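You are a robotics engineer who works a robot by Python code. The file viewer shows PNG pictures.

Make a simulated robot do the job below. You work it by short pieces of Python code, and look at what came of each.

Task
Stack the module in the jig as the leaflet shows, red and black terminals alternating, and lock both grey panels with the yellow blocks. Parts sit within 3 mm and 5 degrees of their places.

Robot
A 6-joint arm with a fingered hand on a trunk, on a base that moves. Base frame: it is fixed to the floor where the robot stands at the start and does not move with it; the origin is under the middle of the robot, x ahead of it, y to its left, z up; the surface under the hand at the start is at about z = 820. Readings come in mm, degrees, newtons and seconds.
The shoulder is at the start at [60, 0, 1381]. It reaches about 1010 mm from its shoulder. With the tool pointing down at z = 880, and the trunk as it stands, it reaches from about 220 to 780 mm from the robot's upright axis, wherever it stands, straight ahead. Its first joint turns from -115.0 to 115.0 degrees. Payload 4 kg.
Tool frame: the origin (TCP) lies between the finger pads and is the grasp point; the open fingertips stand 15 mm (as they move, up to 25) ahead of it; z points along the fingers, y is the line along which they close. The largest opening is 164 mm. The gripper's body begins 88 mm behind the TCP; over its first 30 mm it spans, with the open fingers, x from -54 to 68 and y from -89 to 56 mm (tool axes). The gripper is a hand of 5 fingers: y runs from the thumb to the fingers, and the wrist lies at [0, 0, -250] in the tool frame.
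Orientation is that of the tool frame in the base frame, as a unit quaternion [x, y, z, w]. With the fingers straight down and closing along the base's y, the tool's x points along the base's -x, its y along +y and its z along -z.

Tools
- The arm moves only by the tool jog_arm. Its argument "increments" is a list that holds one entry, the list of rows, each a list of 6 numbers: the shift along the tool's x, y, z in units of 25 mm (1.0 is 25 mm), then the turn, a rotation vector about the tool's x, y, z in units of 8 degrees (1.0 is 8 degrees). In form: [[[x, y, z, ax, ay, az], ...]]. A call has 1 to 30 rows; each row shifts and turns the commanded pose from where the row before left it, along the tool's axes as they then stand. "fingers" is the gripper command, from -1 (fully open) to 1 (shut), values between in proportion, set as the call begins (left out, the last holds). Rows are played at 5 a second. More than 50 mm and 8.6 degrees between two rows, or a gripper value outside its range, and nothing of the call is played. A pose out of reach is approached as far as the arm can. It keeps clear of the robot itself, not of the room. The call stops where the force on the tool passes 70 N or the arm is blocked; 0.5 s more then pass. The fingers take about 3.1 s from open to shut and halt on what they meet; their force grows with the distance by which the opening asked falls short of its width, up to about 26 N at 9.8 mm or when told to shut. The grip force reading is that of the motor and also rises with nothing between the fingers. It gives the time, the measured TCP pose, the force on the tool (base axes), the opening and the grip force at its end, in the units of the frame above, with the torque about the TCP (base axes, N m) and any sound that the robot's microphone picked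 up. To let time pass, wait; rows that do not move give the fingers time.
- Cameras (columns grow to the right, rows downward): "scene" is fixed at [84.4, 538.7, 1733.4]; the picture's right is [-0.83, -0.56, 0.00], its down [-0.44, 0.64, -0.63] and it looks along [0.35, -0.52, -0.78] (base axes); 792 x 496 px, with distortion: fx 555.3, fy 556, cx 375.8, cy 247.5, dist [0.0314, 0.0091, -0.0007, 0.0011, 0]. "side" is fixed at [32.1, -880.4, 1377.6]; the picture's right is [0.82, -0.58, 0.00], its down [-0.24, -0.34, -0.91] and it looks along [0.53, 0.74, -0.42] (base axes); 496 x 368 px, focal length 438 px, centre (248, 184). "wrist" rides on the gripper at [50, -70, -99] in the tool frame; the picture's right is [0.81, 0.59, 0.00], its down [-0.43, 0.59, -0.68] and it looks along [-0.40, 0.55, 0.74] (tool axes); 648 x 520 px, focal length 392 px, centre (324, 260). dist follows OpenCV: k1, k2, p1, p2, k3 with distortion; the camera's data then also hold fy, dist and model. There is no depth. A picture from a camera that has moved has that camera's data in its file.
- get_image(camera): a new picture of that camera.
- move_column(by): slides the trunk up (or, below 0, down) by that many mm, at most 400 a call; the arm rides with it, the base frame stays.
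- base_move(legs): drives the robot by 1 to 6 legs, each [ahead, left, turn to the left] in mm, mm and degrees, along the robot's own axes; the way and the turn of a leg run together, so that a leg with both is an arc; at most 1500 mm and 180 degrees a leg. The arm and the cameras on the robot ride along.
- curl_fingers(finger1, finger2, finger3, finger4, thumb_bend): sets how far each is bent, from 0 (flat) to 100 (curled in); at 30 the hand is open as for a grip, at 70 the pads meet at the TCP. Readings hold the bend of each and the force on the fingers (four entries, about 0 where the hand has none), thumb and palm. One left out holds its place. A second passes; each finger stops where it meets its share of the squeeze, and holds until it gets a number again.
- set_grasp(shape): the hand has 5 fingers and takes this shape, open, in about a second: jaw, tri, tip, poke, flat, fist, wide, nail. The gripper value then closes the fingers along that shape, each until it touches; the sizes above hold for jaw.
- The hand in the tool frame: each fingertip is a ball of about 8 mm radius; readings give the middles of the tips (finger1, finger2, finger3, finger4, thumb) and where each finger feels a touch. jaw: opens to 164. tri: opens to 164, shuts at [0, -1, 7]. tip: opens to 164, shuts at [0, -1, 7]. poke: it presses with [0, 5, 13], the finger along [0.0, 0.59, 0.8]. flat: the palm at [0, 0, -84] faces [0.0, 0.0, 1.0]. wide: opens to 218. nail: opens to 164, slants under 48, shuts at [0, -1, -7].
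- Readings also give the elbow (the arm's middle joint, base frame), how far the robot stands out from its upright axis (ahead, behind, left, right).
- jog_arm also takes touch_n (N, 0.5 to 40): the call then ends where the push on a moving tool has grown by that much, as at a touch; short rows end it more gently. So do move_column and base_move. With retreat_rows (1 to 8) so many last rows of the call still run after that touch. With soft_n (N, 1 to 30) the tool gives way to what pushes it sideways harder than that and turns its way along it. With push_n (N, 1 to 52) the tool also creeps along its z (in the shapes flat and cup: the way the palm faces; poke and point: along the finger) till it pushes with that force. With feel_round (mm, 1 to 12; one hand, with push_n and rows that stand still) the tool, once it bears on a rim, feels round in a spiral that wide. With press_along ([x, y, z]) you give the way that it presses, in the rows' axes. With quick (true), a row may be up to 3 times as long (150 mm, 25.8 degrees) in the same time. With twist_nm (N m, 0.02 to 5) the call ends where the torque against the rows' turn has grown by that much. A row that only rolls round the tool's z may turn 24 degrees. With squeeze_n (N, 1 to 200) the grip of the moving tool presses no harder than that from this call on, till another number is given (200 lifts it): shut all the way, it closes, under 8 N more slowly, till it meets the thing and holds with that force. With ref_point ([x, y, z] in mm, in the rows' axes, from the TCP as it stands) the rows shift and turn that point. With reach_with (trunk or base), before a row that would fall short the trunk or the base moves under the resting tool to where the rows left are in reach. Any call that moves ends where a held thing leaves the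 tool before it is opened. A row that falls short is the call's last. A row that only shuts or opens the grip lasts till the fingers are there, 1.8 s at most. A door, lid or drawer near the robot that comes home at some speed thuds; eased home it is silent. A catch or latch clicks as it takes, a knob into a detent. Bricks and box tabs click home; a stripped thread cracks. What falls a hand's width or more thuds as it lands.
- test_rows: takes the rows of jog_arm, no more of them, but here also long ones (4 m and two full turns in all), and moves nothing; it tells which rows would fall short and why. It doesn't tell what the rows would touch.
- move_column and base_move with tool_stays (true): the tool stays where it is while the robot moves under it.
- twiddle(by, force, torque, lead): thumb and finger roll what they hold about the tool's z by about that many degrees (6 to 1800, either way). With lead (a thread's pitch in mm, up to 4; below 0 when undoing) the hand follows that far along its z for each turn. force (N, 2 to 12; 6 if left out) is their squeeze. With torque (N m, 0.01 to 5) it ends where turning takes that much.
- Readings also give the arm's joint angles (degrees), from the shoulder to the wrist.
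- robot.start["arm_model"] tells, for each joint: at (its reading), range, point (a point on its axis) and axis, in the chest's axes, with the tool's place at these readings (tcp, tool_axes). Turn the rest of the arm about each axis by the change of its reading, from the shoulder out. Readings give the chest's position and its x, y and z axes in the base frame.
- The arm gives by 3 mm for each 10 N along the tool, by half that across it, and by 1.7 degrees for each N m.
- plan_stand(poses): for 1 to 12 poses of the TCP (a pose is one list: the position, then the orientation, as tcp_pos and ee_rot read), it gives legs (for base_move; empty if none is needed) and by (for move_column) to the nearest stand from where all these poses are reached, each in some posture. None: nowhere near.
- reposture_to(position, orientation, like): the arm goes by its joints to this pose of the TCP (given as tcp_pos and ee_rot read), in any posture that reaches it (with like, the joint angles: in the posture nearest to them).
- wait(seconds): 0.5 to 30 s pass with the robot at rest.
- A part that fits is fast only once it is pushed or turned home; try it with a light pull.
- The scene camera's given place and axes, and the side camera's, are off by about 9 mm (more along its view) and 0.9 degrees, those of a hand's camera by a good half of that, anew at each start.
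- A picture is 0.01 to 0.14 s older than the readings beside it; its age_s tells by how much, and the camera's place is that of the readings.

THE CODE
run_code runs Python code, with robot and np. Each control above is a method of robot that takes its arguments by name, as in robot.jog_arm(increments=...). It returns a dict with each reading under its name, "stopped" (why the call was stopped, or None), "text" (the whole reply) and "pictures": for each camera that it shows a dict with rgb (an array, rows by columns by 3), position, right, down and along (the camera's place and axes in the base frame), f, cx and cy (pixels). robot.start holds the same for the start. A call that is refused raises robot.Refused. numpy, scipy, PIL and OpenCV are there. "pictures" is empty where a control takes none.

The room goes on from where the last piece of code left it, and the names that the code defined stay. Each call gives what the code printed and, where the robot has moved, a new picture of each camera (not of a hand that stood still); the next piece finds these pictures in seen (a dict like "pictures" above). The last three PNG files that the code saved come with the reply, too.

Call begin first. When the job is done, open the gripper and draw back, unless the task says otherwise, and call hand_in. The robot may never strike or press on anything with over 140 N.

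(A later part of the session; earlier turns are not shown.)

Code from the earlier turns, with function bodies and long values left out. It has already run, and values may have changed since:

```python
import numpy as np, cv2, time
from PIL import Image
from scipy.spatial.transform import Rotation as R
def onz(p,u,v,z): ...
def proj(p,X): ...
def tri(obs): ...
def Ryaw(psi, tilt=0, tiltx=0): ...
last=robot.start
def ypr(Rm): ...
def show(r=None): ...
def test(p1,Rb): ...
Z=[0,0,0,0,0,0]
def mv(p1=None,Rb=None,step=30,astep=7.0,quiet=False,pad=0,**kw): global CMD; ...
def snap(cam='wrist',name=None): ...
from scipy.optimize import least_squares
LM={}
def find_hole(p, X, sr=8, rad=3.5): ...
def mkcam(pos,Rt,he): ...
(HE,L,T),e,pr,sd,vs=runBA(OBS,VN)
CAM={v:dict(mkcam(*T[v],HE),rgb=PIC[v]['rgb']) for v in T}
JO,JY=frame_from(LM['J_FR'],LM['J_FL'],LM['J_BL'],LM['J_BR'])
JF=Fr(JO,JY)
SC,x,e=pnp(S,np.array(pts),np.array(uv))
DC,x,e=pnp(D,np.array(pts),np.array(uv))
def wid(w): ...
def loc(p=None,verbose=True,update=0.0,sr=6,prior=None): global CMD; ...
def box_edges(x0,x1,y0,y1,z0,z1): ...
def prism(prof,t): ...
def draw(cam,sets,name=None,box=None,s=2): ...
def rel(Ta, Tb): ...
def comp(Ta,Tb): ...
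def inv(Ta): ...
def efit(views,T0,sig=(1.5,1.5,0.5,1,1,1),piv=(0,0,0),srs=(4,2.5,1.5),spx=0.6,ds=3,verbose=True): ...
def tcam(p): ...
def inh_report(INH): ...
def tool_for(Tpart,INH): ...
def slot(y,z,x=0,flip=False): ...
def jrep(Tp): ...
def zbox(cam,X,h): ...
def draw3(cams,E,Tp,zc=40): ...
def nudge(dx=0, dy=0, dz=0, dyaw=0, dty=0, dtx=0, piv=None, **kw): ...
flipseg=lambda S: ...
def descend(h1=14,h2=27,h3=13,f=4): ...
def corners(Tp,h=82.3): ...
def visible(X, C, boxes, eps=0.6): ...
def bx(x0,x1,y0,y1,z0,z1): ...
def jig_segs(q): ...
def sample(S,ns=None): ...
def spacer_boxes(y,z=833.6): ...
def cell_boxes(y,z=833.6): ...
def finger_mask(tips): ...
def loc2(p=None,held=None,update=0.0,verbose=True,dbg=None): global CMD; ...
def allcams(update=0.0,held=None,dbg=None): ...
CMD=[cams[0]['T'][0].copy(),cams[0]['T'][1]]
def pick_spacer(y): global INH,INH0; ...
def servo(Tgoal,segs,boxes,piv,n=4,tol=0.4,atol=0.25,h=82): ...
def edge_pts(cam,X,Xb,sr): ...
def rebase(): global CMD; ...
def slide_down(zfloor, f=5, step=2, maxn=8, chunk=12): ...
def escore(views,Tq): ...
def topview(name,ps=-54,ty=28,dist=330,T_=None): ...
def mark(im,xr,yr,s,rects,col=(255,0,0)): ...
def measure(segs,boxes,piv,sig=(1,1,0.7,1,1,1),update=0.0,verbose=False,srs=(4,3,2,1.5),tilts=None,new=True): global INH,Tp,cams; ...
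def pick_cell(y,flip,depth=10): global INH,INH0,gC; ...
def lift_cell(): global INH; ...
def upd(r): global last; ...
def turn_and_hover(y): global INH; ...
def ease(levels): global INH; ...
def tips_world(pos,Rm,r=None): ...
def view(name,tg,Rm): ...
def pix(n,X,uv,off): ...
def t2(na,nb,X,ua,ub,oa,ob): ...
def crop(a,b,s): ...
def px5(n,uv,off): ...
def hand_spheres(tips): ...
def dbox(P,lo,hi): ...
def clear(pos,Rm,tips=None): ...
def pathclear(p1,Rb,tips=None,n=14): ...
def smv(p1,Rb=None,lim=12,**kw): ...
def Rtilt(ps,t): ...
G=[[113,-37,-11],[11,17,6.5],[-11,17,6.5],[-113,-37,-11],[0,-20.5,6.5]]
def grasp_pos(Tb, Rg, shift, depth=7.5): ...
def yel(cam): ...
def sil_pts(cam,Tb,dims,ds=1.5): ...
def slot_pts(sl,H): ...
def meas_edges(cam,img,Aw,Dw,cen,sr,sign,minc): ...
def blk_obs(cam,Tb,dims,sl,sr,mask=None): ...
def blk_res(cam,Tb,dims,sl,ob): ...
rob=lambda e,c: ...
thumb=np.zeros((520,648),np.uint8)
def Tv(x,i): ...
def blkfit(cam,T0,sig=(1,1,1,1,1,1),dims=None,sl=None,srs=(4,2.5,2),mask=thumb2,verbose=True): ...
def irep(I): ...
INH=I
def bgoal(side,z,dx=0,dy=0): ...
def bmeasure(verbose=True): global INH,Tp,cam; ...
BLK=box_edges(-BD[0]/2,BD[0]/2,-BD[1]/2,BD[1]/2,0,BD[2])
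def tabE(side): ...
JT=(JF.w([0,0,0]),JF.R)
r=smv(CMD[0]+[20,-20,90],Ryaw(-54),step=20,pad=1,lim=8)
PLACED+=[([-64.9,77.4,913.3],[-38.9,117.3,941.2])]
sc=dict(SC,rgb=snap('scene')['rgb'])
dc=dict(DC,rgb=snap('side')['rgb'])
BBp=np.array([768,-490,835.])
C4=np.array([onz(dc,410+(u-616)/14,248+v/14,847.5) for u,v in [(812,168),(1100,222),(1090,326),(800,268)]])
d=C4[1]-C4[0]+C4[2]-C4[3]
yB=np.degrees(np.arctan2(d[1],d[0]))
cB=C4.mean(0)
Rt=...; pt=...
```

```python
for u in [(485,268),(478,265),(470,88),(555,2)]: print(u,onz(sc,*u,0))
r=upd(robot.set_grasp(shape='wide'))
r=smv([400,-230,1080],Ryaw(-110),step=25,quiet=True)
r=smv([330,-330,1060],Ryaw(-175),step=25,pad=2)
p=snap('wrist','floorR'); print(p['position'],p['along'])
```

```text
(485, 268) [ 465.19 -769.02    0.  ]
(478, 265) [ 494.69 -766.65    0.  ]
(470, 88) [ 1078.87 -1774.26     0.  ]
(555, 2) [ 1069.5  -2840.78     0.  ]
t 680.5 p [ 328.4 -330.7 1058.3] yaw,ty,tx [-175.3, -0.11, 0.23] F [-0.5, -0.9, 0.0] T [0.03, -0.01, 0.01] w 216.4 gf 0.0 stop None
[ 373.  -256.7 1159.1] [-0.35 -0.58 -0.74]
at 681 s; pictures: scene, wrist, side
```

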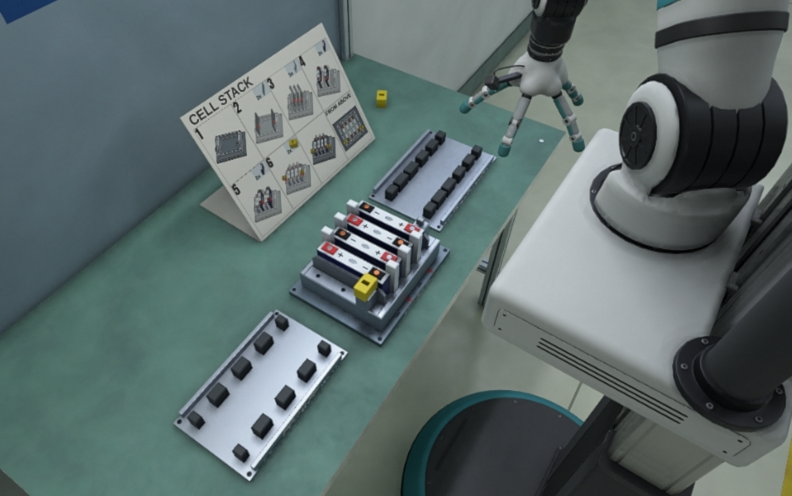

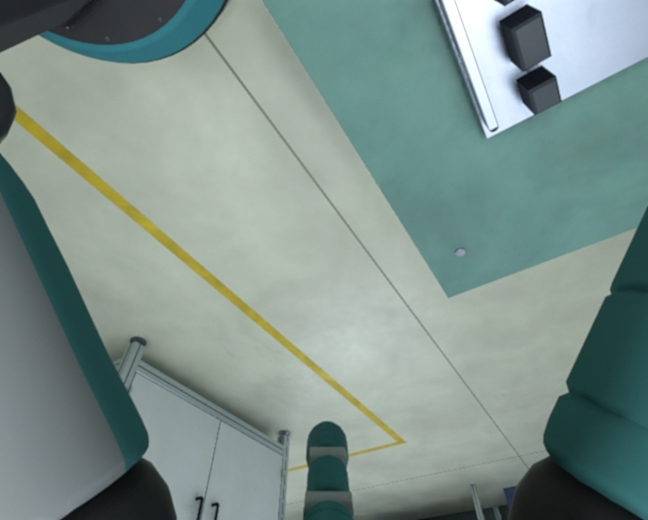

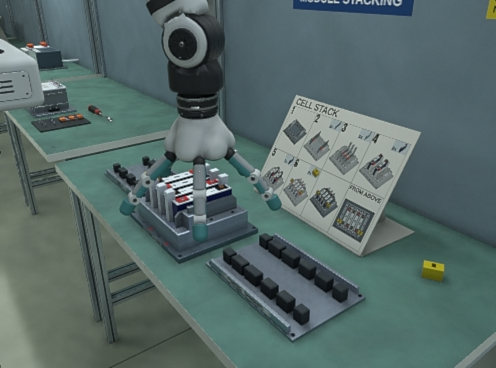

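```python
r=smv([400,-230,1090],Ryaw(-110),step=25,quiet=True)
r=smv([450,-30,1090],Ryaw(-56),step=25,pad=2)
p0=np.array(CMD[0]); print(last['robot x, y, heading'])
r=upd(robot.base_move(legs=[[60,-345,0]])); show(r)
print(r['stopped'],r['robot x, y, heading'],r['chest position'],r.get('sound'))
```

```text
t 686.1 p [ 450.1  -29.6 1089.9] yaw,ty,tx [-55.95, -0.15, -0.21] F [0.1, 0.5, 0.8] T [-0.05, 0.03, 0.02] w 216.4 gf 0.1 stop None
[2.5, -1.0, 0.0]
t 688.5 p [ 509.5 -371.8 1090.6] yaw,ty,tx [-55.95, 0.0, -0.0] F [-0.2, -0.5, 0.3] T [0.02, 0.0, 0.0] w 216.4 gf 0.1 stop None
None [59.7, -345.6, -0.2] [62.4, -341.6, 1381.7] None
at 689 s; pictures: scene, wrist, side
```

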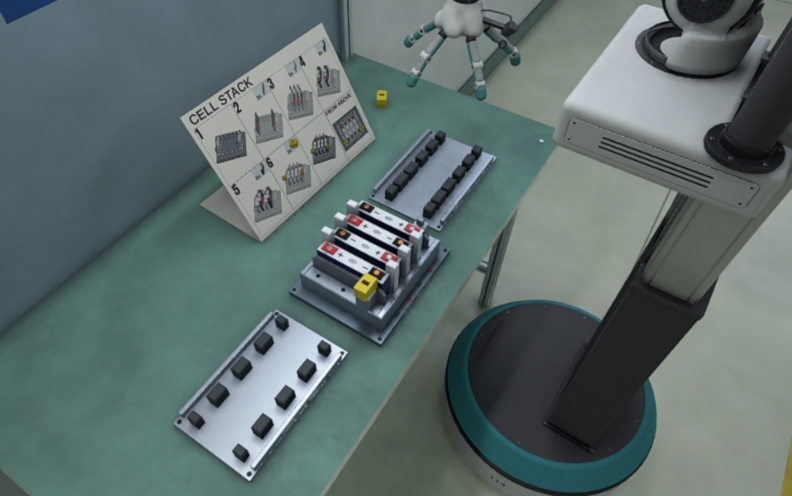

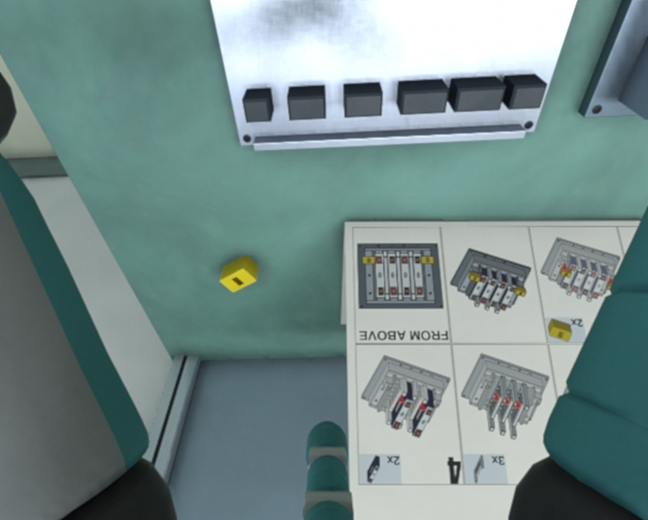

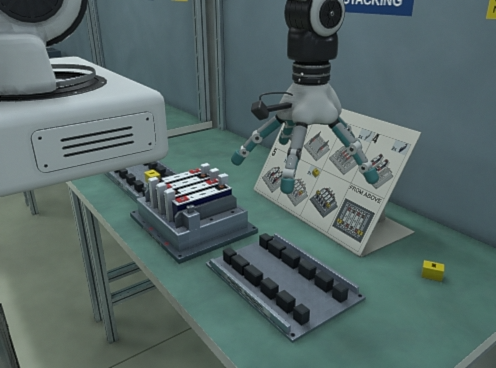

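```python
CMD=[p0+np.array([59.7,-343.0,0]),CMD[1]]
c=loc2(update=1.0); CAM['bB0']=c
print('chest corner',tri([(sc,553,143),(dc,165,158)]), onz(sc,553,143,1150))
Rg=Rtilt(yB,9); g=np.array([cB[0],cB[1],848])
print(test(g,Rg))
print(last['joint angles'],last['trunk travel left (down, up)'])
```

```text
loc2 ['J_BR', 'P_BL', 'P_BR'] edges 43 inl 6 sd [0.4  0.42 0.32]
  tool [ 509.66 -372.03 1090.75] [-55.96   0.08   0.09] vs cmd [-0.04  0.97  0.75  0.09  0.08  0.04]
chest corner (array([ 273.29, -262.5 , 1107.83]), [28.91347804154308, 28.91347804154291]) [ 233.13 -188.55 1150.  ]
every row is in reach
fingertips at the last pose, as now bent (base frame): [[678.0, -421.0, 876.0], [811.0, -385.0, 868.0], [888.0, -497.0, 848.0], [802.0, -605.0, 841.0], [673.0, -558.0, 860.0]]
[4.6, 23.9, 0.0, 130.5, 0.2, 25.6, -38.8] [-909.0, 81.0]
at 689 s; pictures: scene, wrist, side
```

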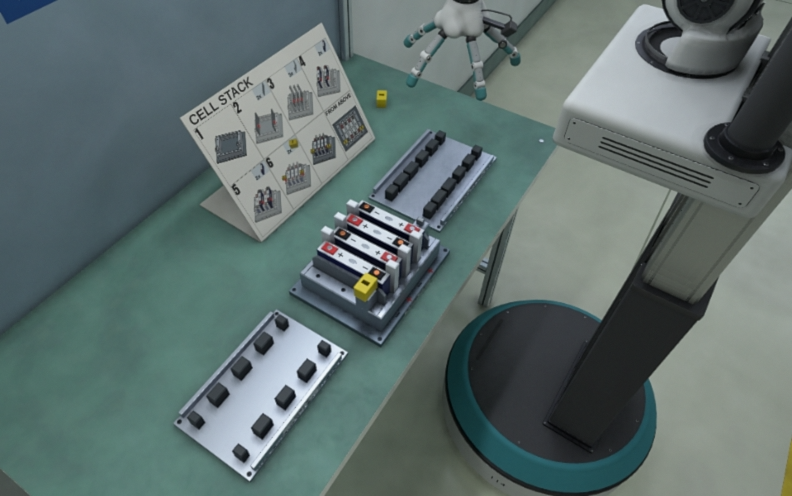

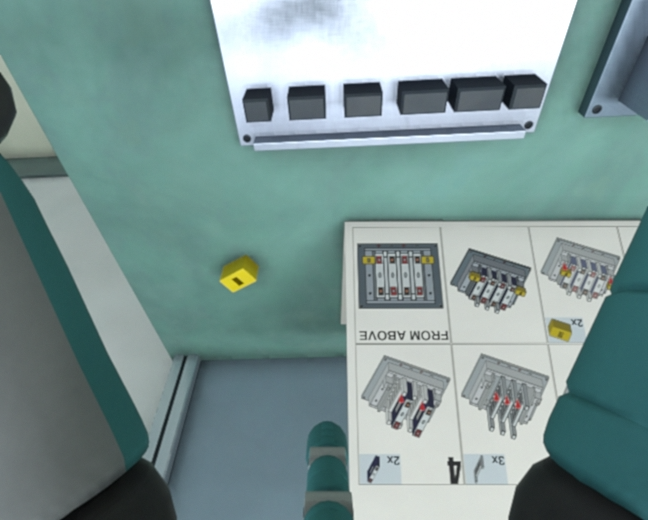

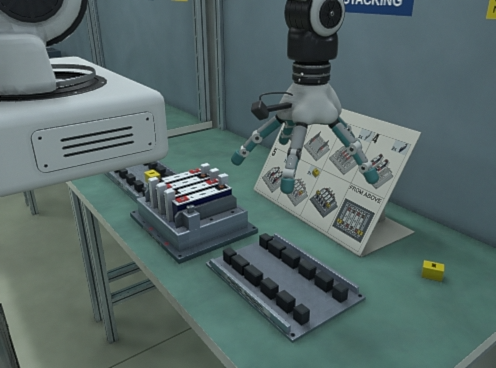

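```python
r=upd(robot.set_grasp(shape='tri'))
r=upd(robot.jog_arm(increments=[[Z]*10],fingers=wid(44),squeeze_n=15)); print(r['width'],r['fingertips'])
TB=(np.array([cB[0],cB[1],819.3]),R.from_euler('z',yB,degrees=True))
def grasp_pos(Tb,Rg,shift,depth=8.0):
    ax=Rg.apply([1,0,0]); ax[2]=0; ax/=np.linalg.norm(ax)
    X=Tb[0]+[0,0,28-depth]+shift*ax
    return X-Rg.apply([0,-2,6.5])
gB=grasp_pos(TB,Rg,-2.0); print(gB,clear(gB,Rg))
r=smv([620,-490,1010],Rg,step=25,quiet=True,lim=40)
r=smv(gB+[0,0,50],Rg,step=20,pad=2,lim=40)
cam=loc2()
TB2=blkfit(cam,TB,sig=(4,4,0.3,0.1,0.1,4),srs=(10,6,3,2),mask=thumb)
print(TB2[0],TB2[1].as_euler('zyx',degrees=True),last['joint angles'])
draw(cam,[(BLK,TB2,(255,0,0))],'a.png',box=(220,40,460,280),s=4);
```

```text
44.1 [[113.1, -37.3, -11.4], [17.2, 23.3, 5.7], [-17.4, 23.5, 6.3], [-112.3, -37.4, -11.3], [-0.2, -30.1, 6.3]]
[ 772.03 -491.69  845.72] {'leaflet': 67.1, 'foot': 70.7, 'table': 6.3, 'cells': 357.3, 'terms': 364.6, 'spacers': 379.6, 'jig': 294.2}
t 699.3 p [ 772.9 -492.7  893.6] yaw,ty,tx [-56.58, 4.92, 7.34] F [0.3, -0.7, 0.0] T [0.01, -0.03, 0.01] w 44.4 gf 0.0 stop None
loc2 [] edges 0 inl 0 sd [0.58 0.58 0.58]
  tool [ 772.85 -492.21  894.72] [-56.62   4.93   7.38] vs cmd [ 0.82 -0.52 -1.   -0.12 -0.05  0.13]
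blkfit [ 0.64  1.15 -0.09  0.   -0.07 -2.31] n 99 rms 0.4 sd [0.05 0.11 0.21 0.09 0.09 0.21]
[ 770.03 -490.2   819.21] [-58.73  -0.04  -0.06] [15.1, 86.3, 0.0, 42.1, 6.8, 58.3, -52.7]
at 699 s; pictures: scene, wrist, side, a.png
```

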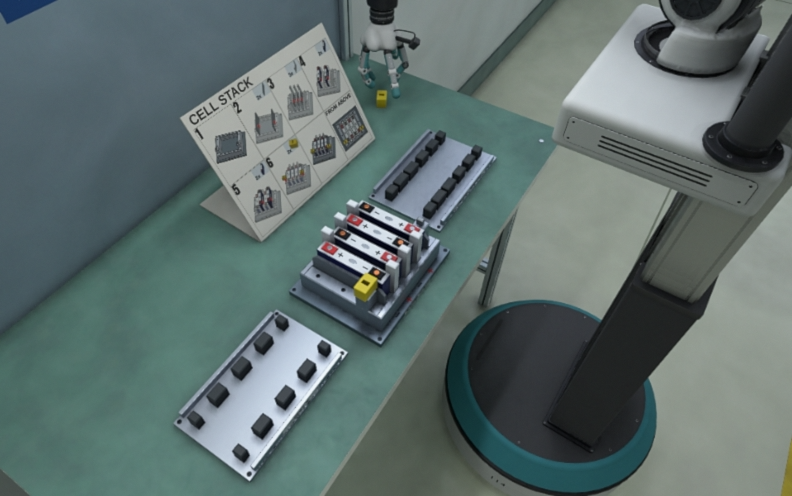

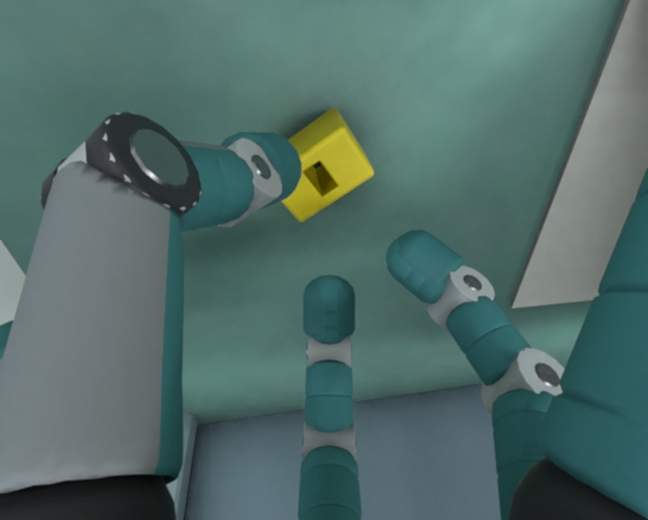

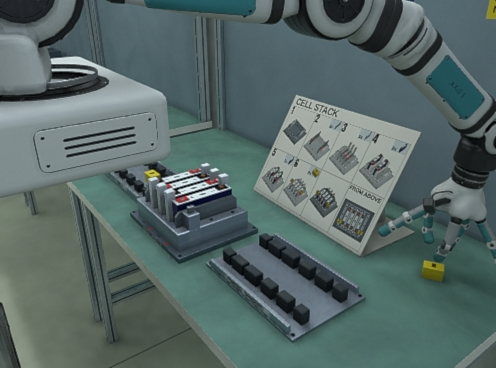

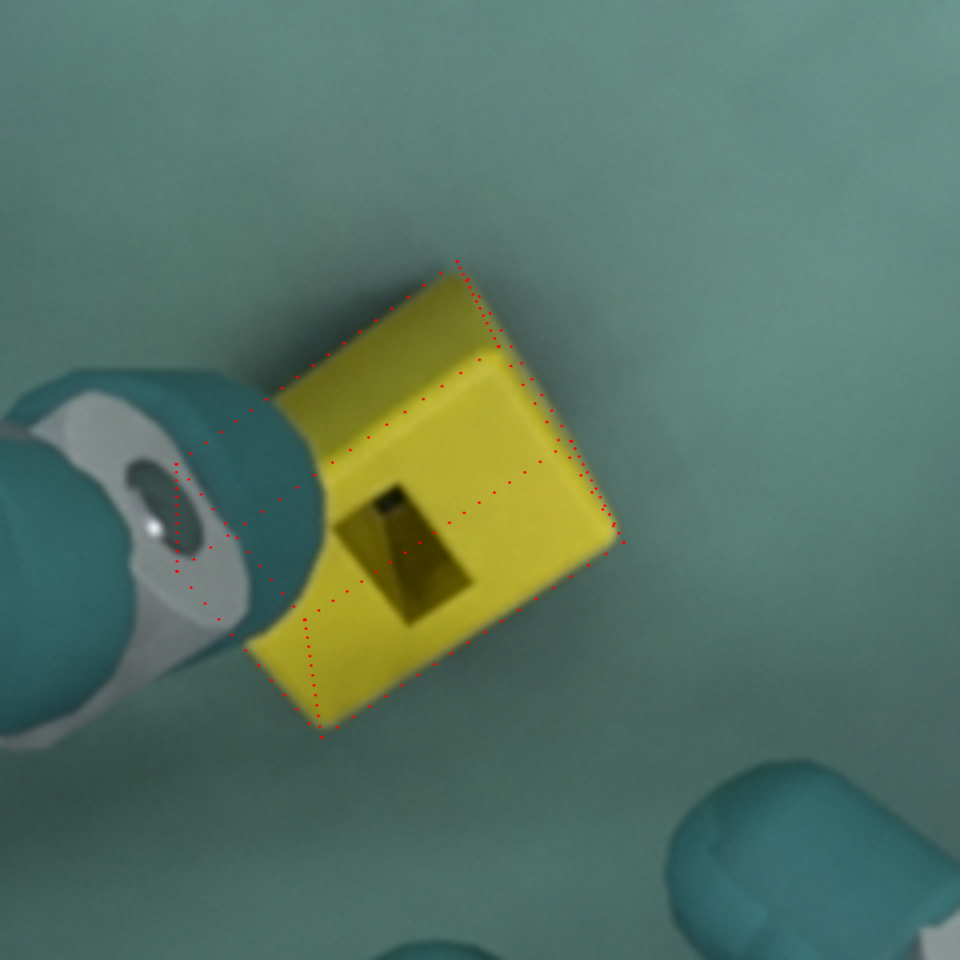

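```python
Rg=Rtilt(-58.6,9)
gB=grasp_pos(TB2,Rg,-2.0); gB[2]=847.4; gB[:2]+=[-0.8,0.5]
r=mv(gB+[0,0,30],Rg,step=10,touch_n=4,quiet=True); assert not r['stopped']
r=mv(gB,Rg,step=4,touch_n=4,pad=3)
print(r['stopped'],r['finger forces'],r['joint angles'])
cam=loc2()
TB3=blkfit(cam,TB2,sig=(3,3,0.7,0.1,0.1,1),srs=(6,3,2),mask=thumb); REFB=cam
I0=rel(cam['T'],TB3); irep(I0); print((cam['T'][1].inv()*TB3[1]).as_euler('zyx',degrees=True))
draw(cam,[(BLK,TB3,(255,0,0))],'a.png',box=(200,100,460,340),s=4);
```

```text
t 703.6 p [ 772.7 -492.2  847.3] yaw,ty,tx [-58.69, 4.73, 7.53] F [0.4, 0.4, 0.2] T [0.0, 0.0, -0.02] w 44.4 gf 0.0 stop None
None [0.0, 0.1, 0.0, 0.0, 0.0, 0.0] [15.2, 95.7, 0.0, 31.1, 7.2, 59.6, -50.7]
loc2 [] edges 0 inl 0 sd [0.58 0.58 0.58]
  tool [ 773.27 -491.64  847.38] [-58.79   4.63   7.64] vs cmd [ 0.76 -0.4  -0.02 -0.05 -0.06  0.11]
blkfit [0.08 0.42 1.25 0.04 0.05 0.19] n 116 rms 0.28 sd [0.04 0.08 0.11 0.09 0.08 0.16]
centre at ball height [ 1.79 -1.59  7.01] bottom [-1.36 -1.58 27.03] rot vs table [ 0.  0. -0.]
[179.95   8.95 179.98]
at 704 s; pictures: scene, wrist, side, a.png
```

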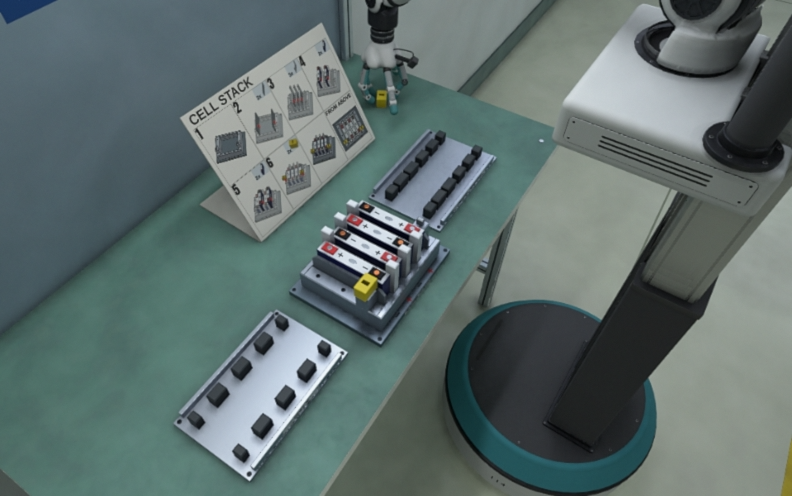

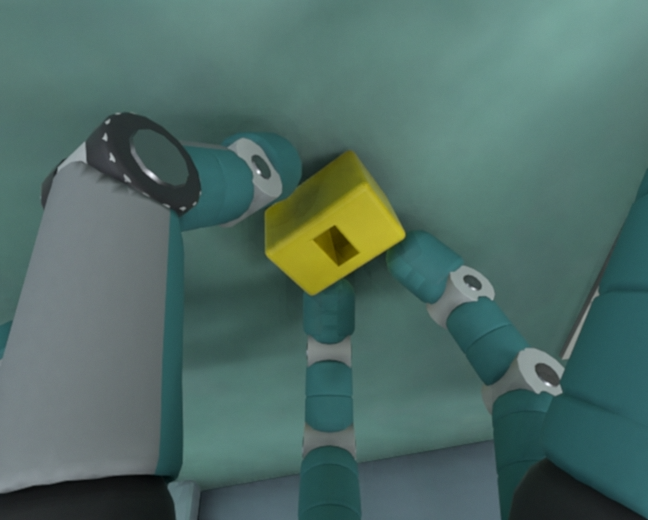

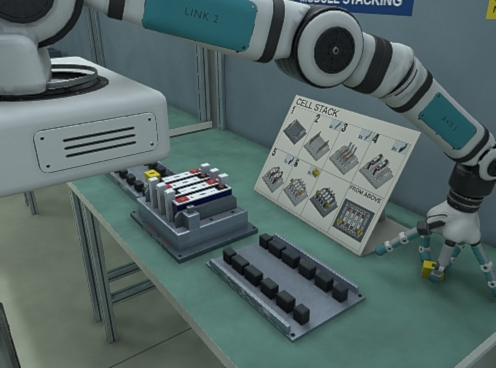

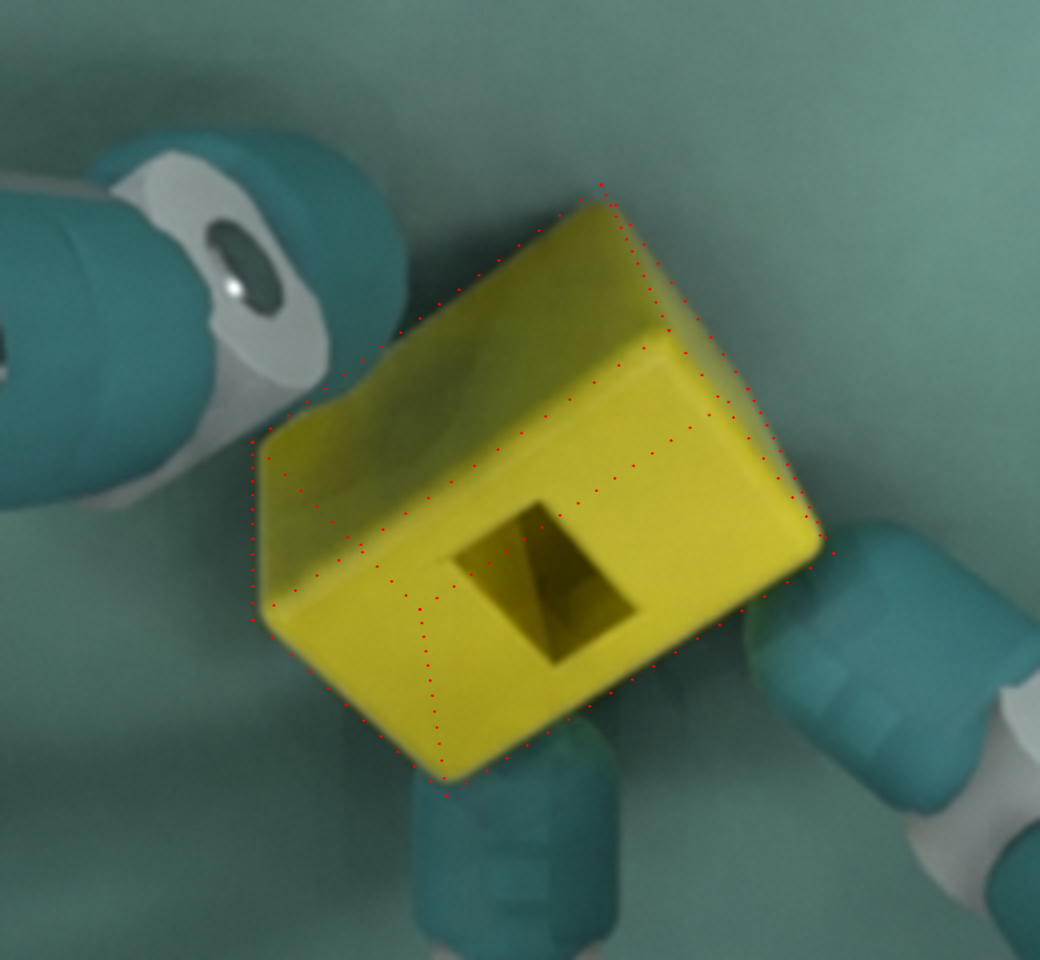

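```python
r=upd(robot.jog_arm(increments=[[Z]*4],fingers=wid(32),squeeze_n=6))
r=upd(robot.jog_arm(increments=[[Z]*6],fingers=wid(15),squeeze_n=6))
r=upd(robot.jog_arm(increments=[[Z]*4],squeeze_n=12))
print(r['width'],r['gripper_force'],r['finger forces'],r['touch'],r['mean force'])
assert 22<r['width']<29
r=mv(CMD[0]+[0,0,30],step=5,pad=3)
for i in range(4):
    r=upd(robot.curl_fingers(finger1=0,finger4=0))
    if max(r['bend'][0],r['bend'][3])<=1: break
print(r['bend'],r['finger forces'],r['fingertips'])
INH=blkfit(tcam(snap('wrist')),I0); irep(INH)
pt,Rt=tool_for(bgoal(-1,945),INH); print(pt,ypr(Rt))
print('seated clearance',clear(*tool_for(bgoal(-1,914),INH)))
print(test(pt,Rt))
```

```text
29.8 11.8 [0.1, 5.2, 4.6, 0.1, 9.8, 0.1] [None, [12.0, 11.1, 4.8], [-12.3, 11.7, 6.0], None, [-0.5, -14.7, 4.7]] [0.21, 0.05, 0.0]
Traceback (most recent call last):
  File "code118", line 5, in <module>
    assert 22<r['width']<29
           ^^^^^^^^^^^^^^^^
AssertionError
at 708 s; pictures: scene, wrist, side
```

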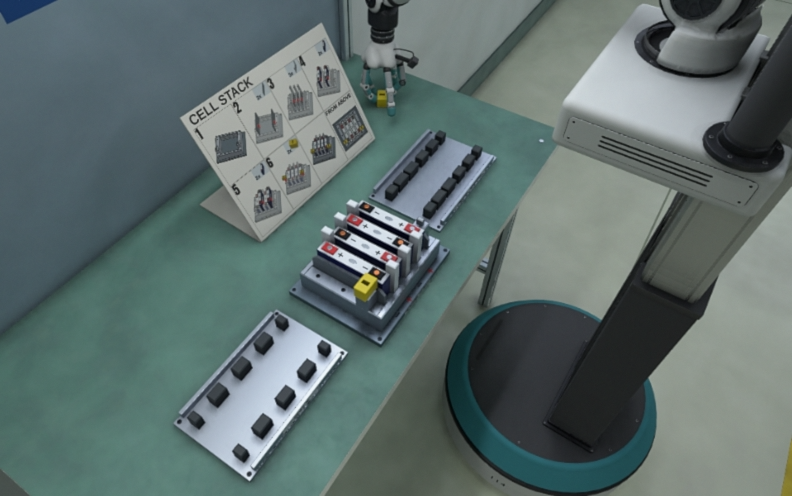

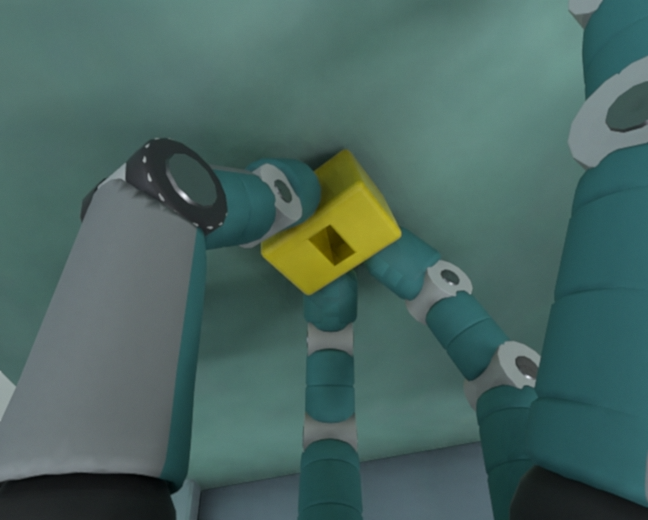

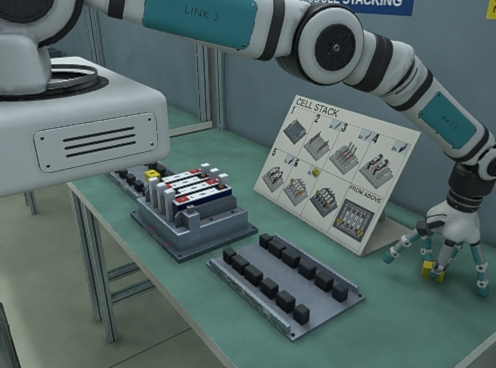

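```python
r=upd(robot.jog_arm(increments=[[Z]*6],squeeze_n=12))
print(r['width'],r['gripper_force'],r['finger forces'],r['touch'],r['bend'])
r=mv(CMD[0]+[0,0,8],step=3,pad=3); print(r['finger forces'],r['touch'])
assert min(r['finger forces'][1],r['finger forces'][2])>3
r=mv(CMD[0]+[0,0,22],step=5,pad=2)
for i in range(4):
    r=upd(robot.curl_fingers(finger1=0,finger4=0))
    if max(r['bend'][0],r['bend'][3])<=1: break
print(r['bend'],r['finger forces'],r['fingertips'])
INH=blkfit(tcam(snap('wrist')),I0,sig=(2,2,2,2,2,2),srs=(7,4,2.5,2)); irep(INH)
pt,Rt=tool_for(bgoal(-1,945),INH); print(pt,ypr(Rt))
print('seated clearance',clear(*tool_for(bgoal(-1,914),INH)))
print(test(pt,Rt))
```

```text
29.2 12.2 [0.0, 5.1, 5.0, 0.0, 10.1, 0.0] [None, [11.8, 10.3, 6.1], [-11.7, 11.2, 5.5], None, [1.1, -15.0, 5.3]] [26.0, 64.0, 64.0, 27.0, 63.0]
t 710.6 p [ 773.1 -492.9  854.7] yaw,ty,tx [-58.69, 4.73, 7.53] F [1.6, 0.0, -0.3] T [0.04, 0.0, -0.01] w 29.7 gf 11.5 stop None
[0.0, 5.0, 5.5, 0.0, 10.7, 0.0] [None, [11.7, 11.1, 5.4], [-11.9, 10.4, 5.8], None, [0.1, -15.0, 4.5]]
t 712.1 p [ 773.9 -492.3  876.5] yaw,ty,tx [-58.69, 4.73, 7.53] F [-0.2, 0.2, -1.3] T [0.01, 0.02, 0.0] w 30.1 gf 11.8 stop None
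[3.0, 65.0, 65.0, 0.0, 63.0] [0.0, 5.4, 5.5, 0.0, 10.9, 0.1] [[110.7, -36.3, -10.6], [11.8, 16.2, 4.8], [-11.4, 16.4, 5.6], [-112.4, -35.7, -10.9], [-0.7, -21.6, 5.1]]
blkfit [ 0.94 -1.42 -0.32  1.2  -0.11  0.67] n 103 rms 0.16 sd [0.05 0.11 0.15 0.24 0.15 0.19]
centre at ball height [ 0.81 -3.01  7.18] bottom [-2.38 -2.58 27.19] rot vs table [ 0.67 -0.1   1.2 ]
[ 420.83 -106.84  972.17] [-89.46   1.33   9.04]
seated clearance {'leaflet': 272.8, 'foot': 270.7, 'table': 103.0, 'cells': 5.0, 'terms': 7.8, 'spacers': 8.7, 'jig': 16.8}
every row is in reach
fingertips at the last pose, as now bent (base frame): [[385.0, 2.0, 1001.0], [438.0, -93.0, 968.0], [438.0, -116.0, 965.0], [387.0, -218.0, 965.0], [401.0, -105.0, 967.0]]
at 716 s; pictures: scene, wrist, side
```

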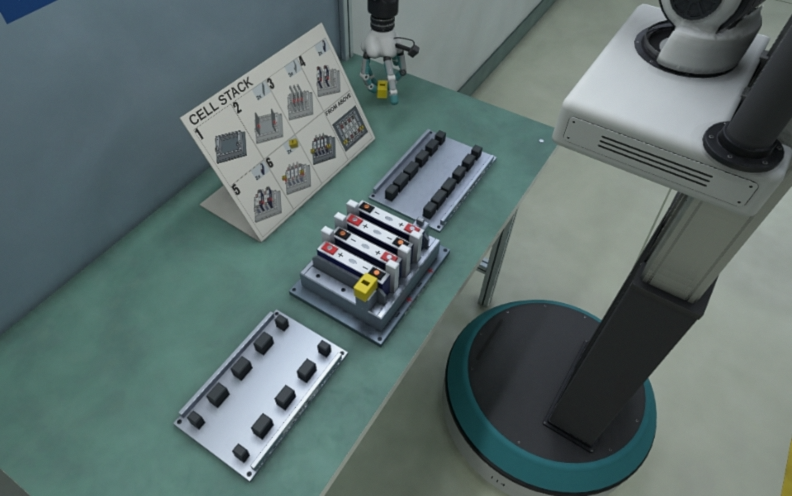

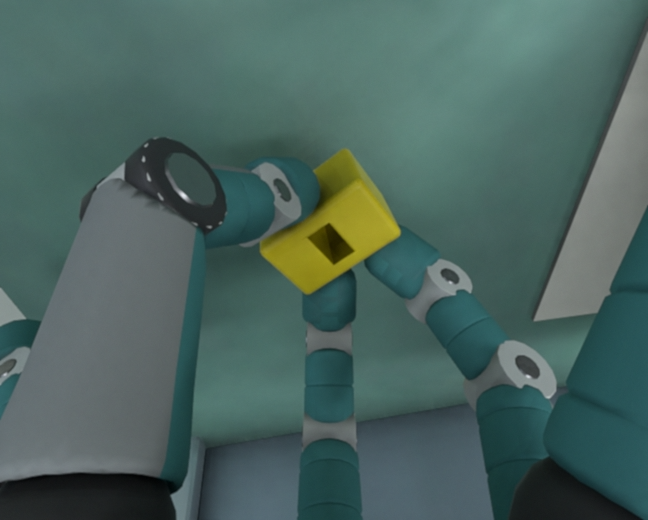

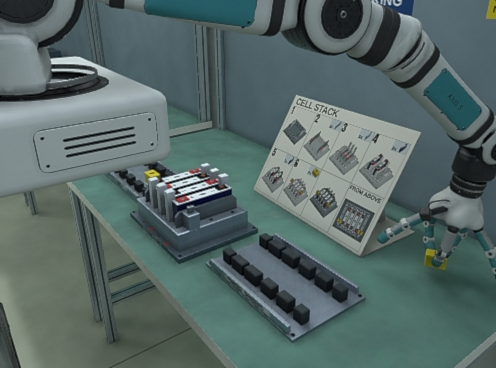

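```python
r=smv([740,-495,930],step=15,quiet=True,lim=30)
r=smv([580,-470,1020],step=20,quiet=True,lim=40)
r=smv([pt[0]+10,pt[1]-20,1020],Rt,step=20,quiet=True,lim=40)
r=smv(pt,Rt,step=8,pad=3,touch_n=4)
print(r['finger forces'],r['joint angles'])
Tp=bmeasure()
draw(cam,[(BLK,Tp,(255,0,0)),(tabE(-1),JT,(0,255,255))],'a.png',box=(200,40,460,320),s=4);
```

```text
t 727.6 p [ 420.5 -109.7  969.8] yaw,ty,tx [-88.98, 1.46, 8.83] F [-1.0, 0.3, -0.1] T [0.0, 0.04, 0.0] w 98.2 gf 10.5 stop None
[0.0, 5.4, 5.1, 0.0, 10.5, 0.1] [-32.5, 42.9, 0.0, 129.3, 63.8, 9.3, -31.8]
loc2 ['J_FR'] edges 58 inl 42 sd [0.21 0.29 0.54]
  tool [ 421.79 -107.8   970.45] [-89.03   1.3    8.99] vs cmd [ 0.96 -0.96 -1.72 -0.04 -0.1   0.41]
blkfit [ 0.08  0.24 -0.24 -0.35  0.32  0.26] n 100 rms 0.26 sd [0.05 0.1  0.15 0.23 0.14 0.18]
block bottom jig [-50.76 -98.34 943.04] rot [0.67 0.26 0.28] inh [-2.38 -2.45 27.43]
at 728 s; pictures: scene, wrist, side, a.png
```

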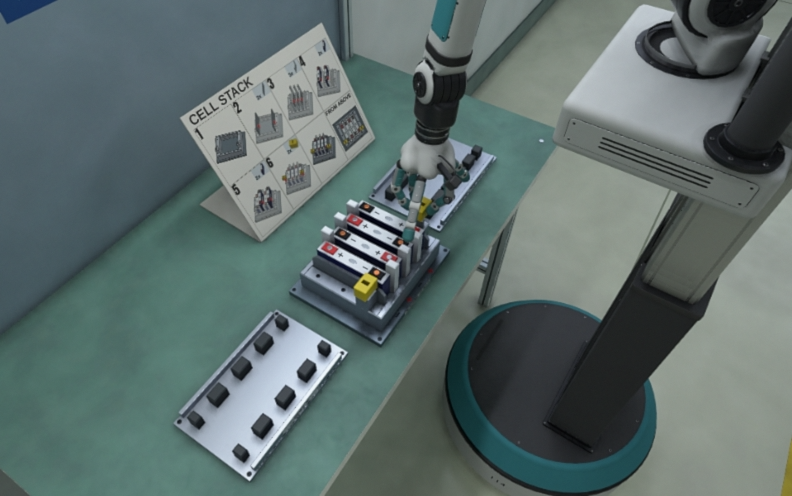

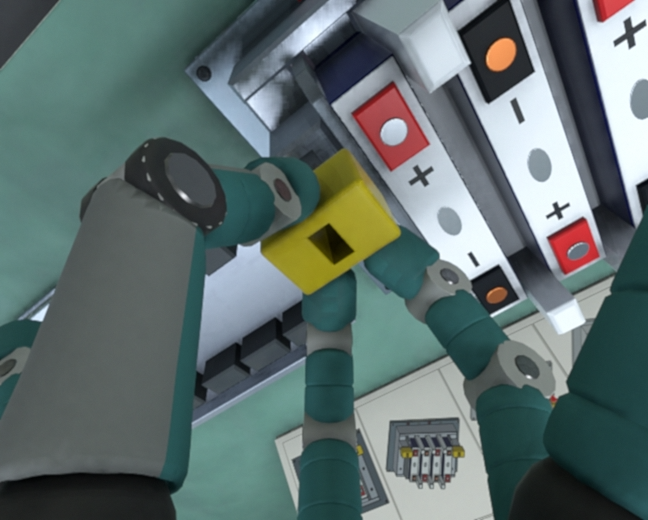

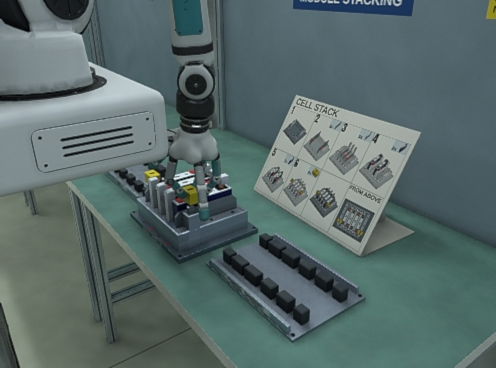

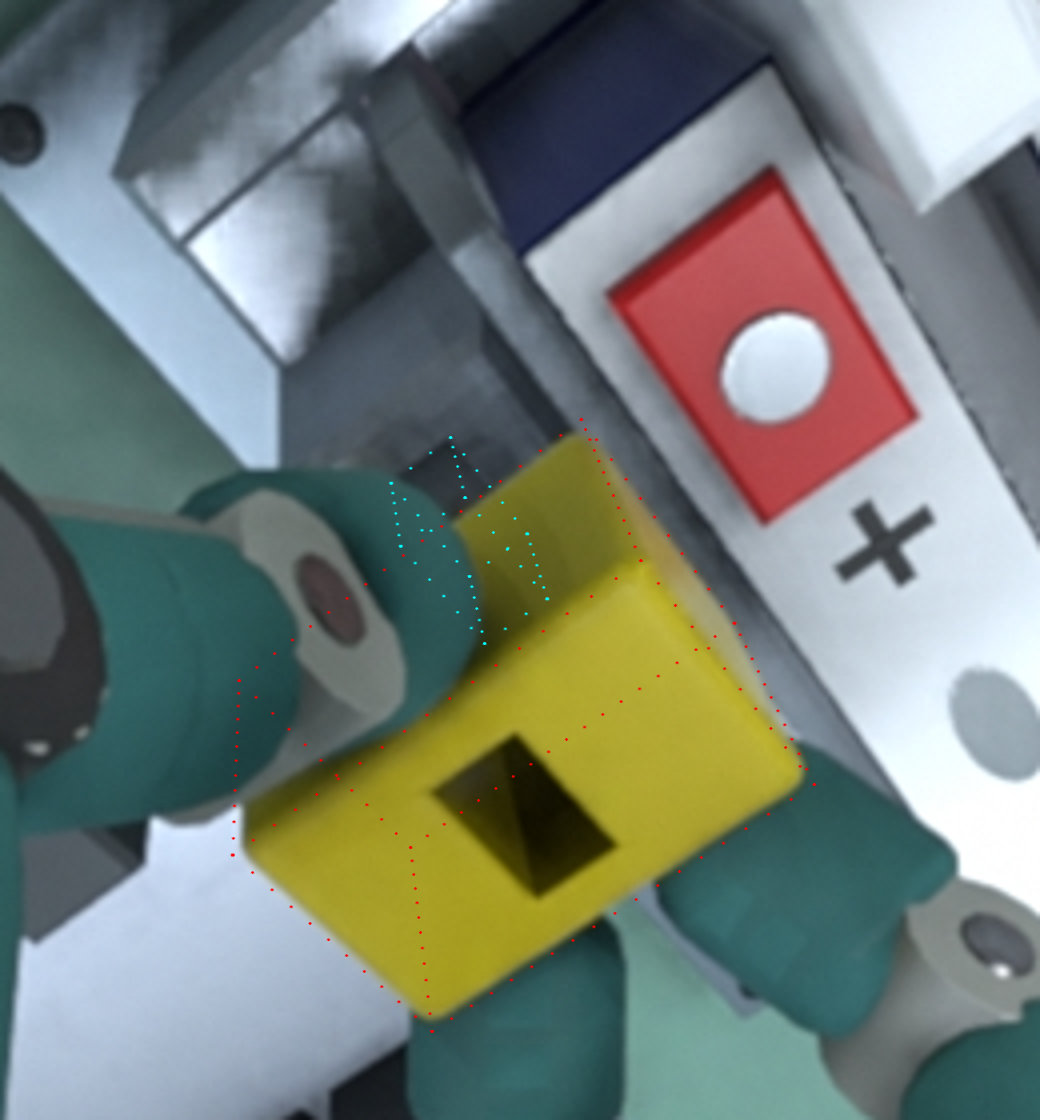

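```python
def stud(cam,X,rad=5.3):
    # centre of a terminal stud's top disc by an edge fit in its own plane
    a=np.linspace(0,2*np.pi,36,endpoint=False); C=np.c_[np.cos(a),np.sin(a),0*a]; Tn=np.c_[-np.sin(a),np.cos(a),0*a]
    x=np.array([0,0,rad])
    for sr in(4,2.5,1.5):
        P=X+[x[0],x[1],0]+x[2]*C; m=edge_pts(cam,P,P+Tn,sr)
        f=lambda x:rob(((proj(cam,X+[x[0],x[1],0]+x[2]*C)-m[0])*m[1]).sum(1)*m[2],0.5)
        x=least_squares(f,x).x
    return proj(cam,(X+[x[0],x[1],0])[None])[0],x[2],np.std(f(x))
STUD={}
for nm,(x_,y_) in {'4n':(-52.6,-63),'4f':(53.8,-63),'3n':(-52.4,-21),'3f':(54,-21)}.items():
    X=JF.w([x_,y_,932.5])
    for it in range(2):
        ob=[(CAM[n],*stud(CAM[n],X)[0]) for n in('top2','tR1','tR2') if 10<proj(CAM[n],X[None])[0][1]<500]
        X,e=tri(ob)
    STUD[nm]=X; print(nm,JF.l(X),np.round(e,2),len(ob))
def refine(cam):
    a,b=cam['T']; ob=[]
    for nm,X in STUD.items():
        u=proj(cam,X[None])[0]
        if 15<u[0]<633 and 15<u[1]<505 and finger_mask(last['fingertips'])[int(u[1]),int(u[0])]==0:
            q,rr,sd=stud(cam,X)
            if sd<0.35: ob.append((X,q)); print('  ',nm,'resid px',(q-u).round(2),round(rr,2),round(sd,2))
    for l,X in LM.items():
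        f=find_hole(cam,X,sr=1.5)
        if f and 3.4<f[2]<4.4 and f[1]>0.22: ob.append((X,f[0])); print('  ',l,(f[0]-proj(cam,X[None])[0]).round(2))
    Xs=np.array([o[0] for o in ob]);U=np.array([o[1] for o in ob])
    Tx=lambda x:(a+x[:3],R.from_rotvec(np.radians(x[3:]))*b)
    s=least_squares(lambda x:np.r_[((proj(mkcam(*Tx(x),HE),Xs)-U)/0.4).ravel(),x[:3]/0.5,x[3:]/0.12],np.zeros(6))
    print('refine',s.x); T=Tx(s.x); Tq=comp(T,INH)
    print('block bottom jig',JF.l(Tq[0]),'rot',(JF.R.inv()*Tq[1]*R.from_euler('z',90,degrees=True)).as_euler('zyx',degrees=True))
    return Tq
Tq=refine(cam)
d=np.array([-52.9,-97.15,933.0])-JF.l(Tq[0]); a=(JF.R.inv()*Tq[1]*R.from_euler('z',90,degrees=True)).as_euler('zyx',degrees=True); print(d,a)
assert abs(d[:2]).max()<4
r=nudge(d[0],d[1],-2,dyaw=-0.7*a[0],piv=Tq[0],quiet=True,touch_n=3)
r=nudge(dz=d[2]+2,step=3,pad=3,touch_n=3)
Tp=bmeasure(); Tq=refine(cam)
```

```text
4n [-52.74 -62.79 935.26] [0.05 0.12 0.1 ] 3
4f [ 52.93 -62.96 935.19] [0.03 0.07 0.1 ] 3
3n [-52.56 -20.95 935.27] [0.03 0.08 0.07] 3
3f [ 53.13 -21.01 935.16] [0.04 0.09 0.12] 3
   4n resid px [-0.76 -0.92] 4.86 0.13
   4f resid px [-0.12 -0.16] 5.35 0.18
   3n resid px [-0.71 -0.99] 4.96 0.14
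   3f resid px [ 0.18 -0.38] 5.19 0.16
   J_FR [-0.09 -0.2 ]
refine [ 0.38  0.06  0.07 -0.02  0.09 -0.05]
block bottom jig [-50.43 -98.3  943.12] rot [0.62 0.35 0.26]
[ -2.47   1.15 -10.12] [0.62 0.35 0.26]
t 729.6 p [ 420.4 -105.8  960. ] yaw,ty,tx [-89.45, 1.34, 8.92] F [0.0, -0.2, -0.8] T [-0.01, 0.02, 0.04] w 98.2 gf 10.6 stop None
loc2 ['J_FR'] edges 56 inl 44 sd [0.2  0.26 0.5 ]
  tool [ 419.78 -106.48  960.69] [-89.5    1.27   8.89] vs cmd [ 1.45 -0.72 -1.36 -0.15 -0.05  0.38]
blkfit [-0.02  0.   -0.    0.11  0.12  0.14] n 99 rms 0.28 sd [0.05 0.1  0.15 0.23 0.14 0.19]
block bottom jig [-52.71 -96.95 933.28] rot [0.34 0.2  0.29] inh [-2.32 -2.42 27.44]
   4n resid px [-0.27 -1.16] 4.87 0.14
   4f resid px [ 0.52 -0.1 ] 5.38 0.15
   3n resid px [-0.02 -1.44] 4.98 0.13
   J_FR [-0.  -0.2]
refine [ 0.38 -0.13 -0.06  0.    0.1  -0.06]
block bottom jig [-52.38 -97.08 933.23] rot [0.28 0.29 0.3 ]
at 730 s; pictures: scene, wrist, side
```

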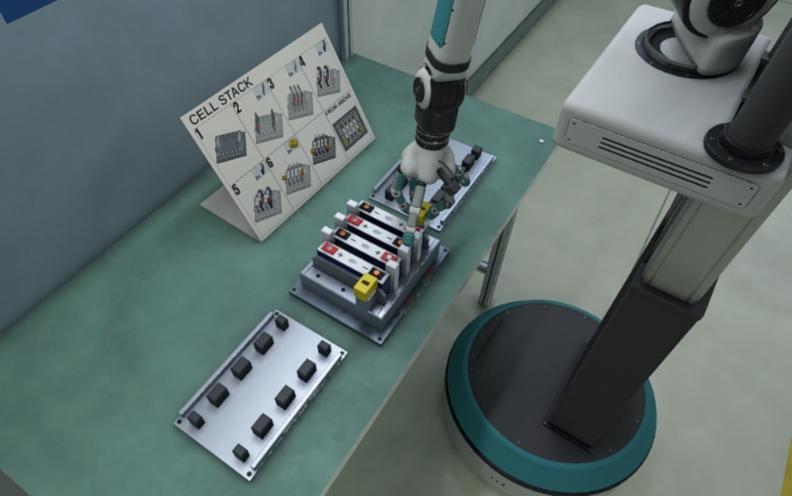

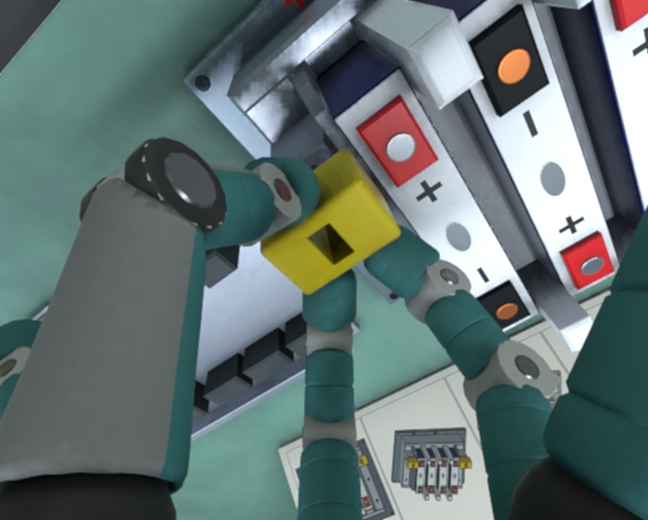

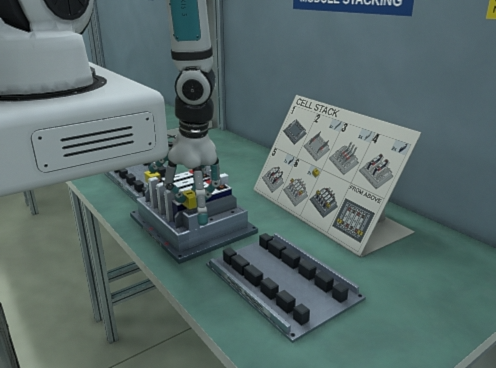

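```python
r=nudge(dx=-0.4,dy=-0.1,dz=-9,step=1,pad=3,touch_n=3)
print(r.get('mean force'),r.get('sound'))
Tp=bmeasure(); Tq=refine(cam)
```

```text
t 733.0 p [ 418.4 -107.9  951. ] yaw,ty,tx [-89.45, 1.26, 8.83] F [2.8, 0.3, 0.9] T [0.05, -0.09, -0.03] w 98.3 gf 11.3 stop None
[1.51, -0.21, -0.17] None
loc2 ['J_FR', 'J_BR'] edges 55 inl 42 sd [0.14 0.23 0.29]
  tool [ 419.52 -106.65  951.97] [-89.48   1.22   8.9 ] vs cmd [ 1.6  -0.77 -1.09 -0.15 -0.11  0.39]
blkfit [-0.03  0.13  0.    0.68 -0.28  0.17] n 88 rms 0.38 sd [0.06 0.11 0.16 0.24 0.18 0.2 ]
block bottom jig [-52.57 -97.17 924.55] rot [ 0.52 -0.55  0.02] inh [-2.38 -2.05 27.42]
   4n resid px [-0.91 -1.48] 4.88 0.15
   3n resid px [-1.05 -1.59] 4.98 0.11
   J_FR [-0.06 -0.21]
   J_BR [0.01 0.03]
refine [ 0.39 -0.03  0.32  0.04  0.11 -0.05]
block bottom jig [-52.24 -97.19 924.88] rot [ 0.47 -0.44  0.06]
at 733 s; pictures: scene, wrist, side
```

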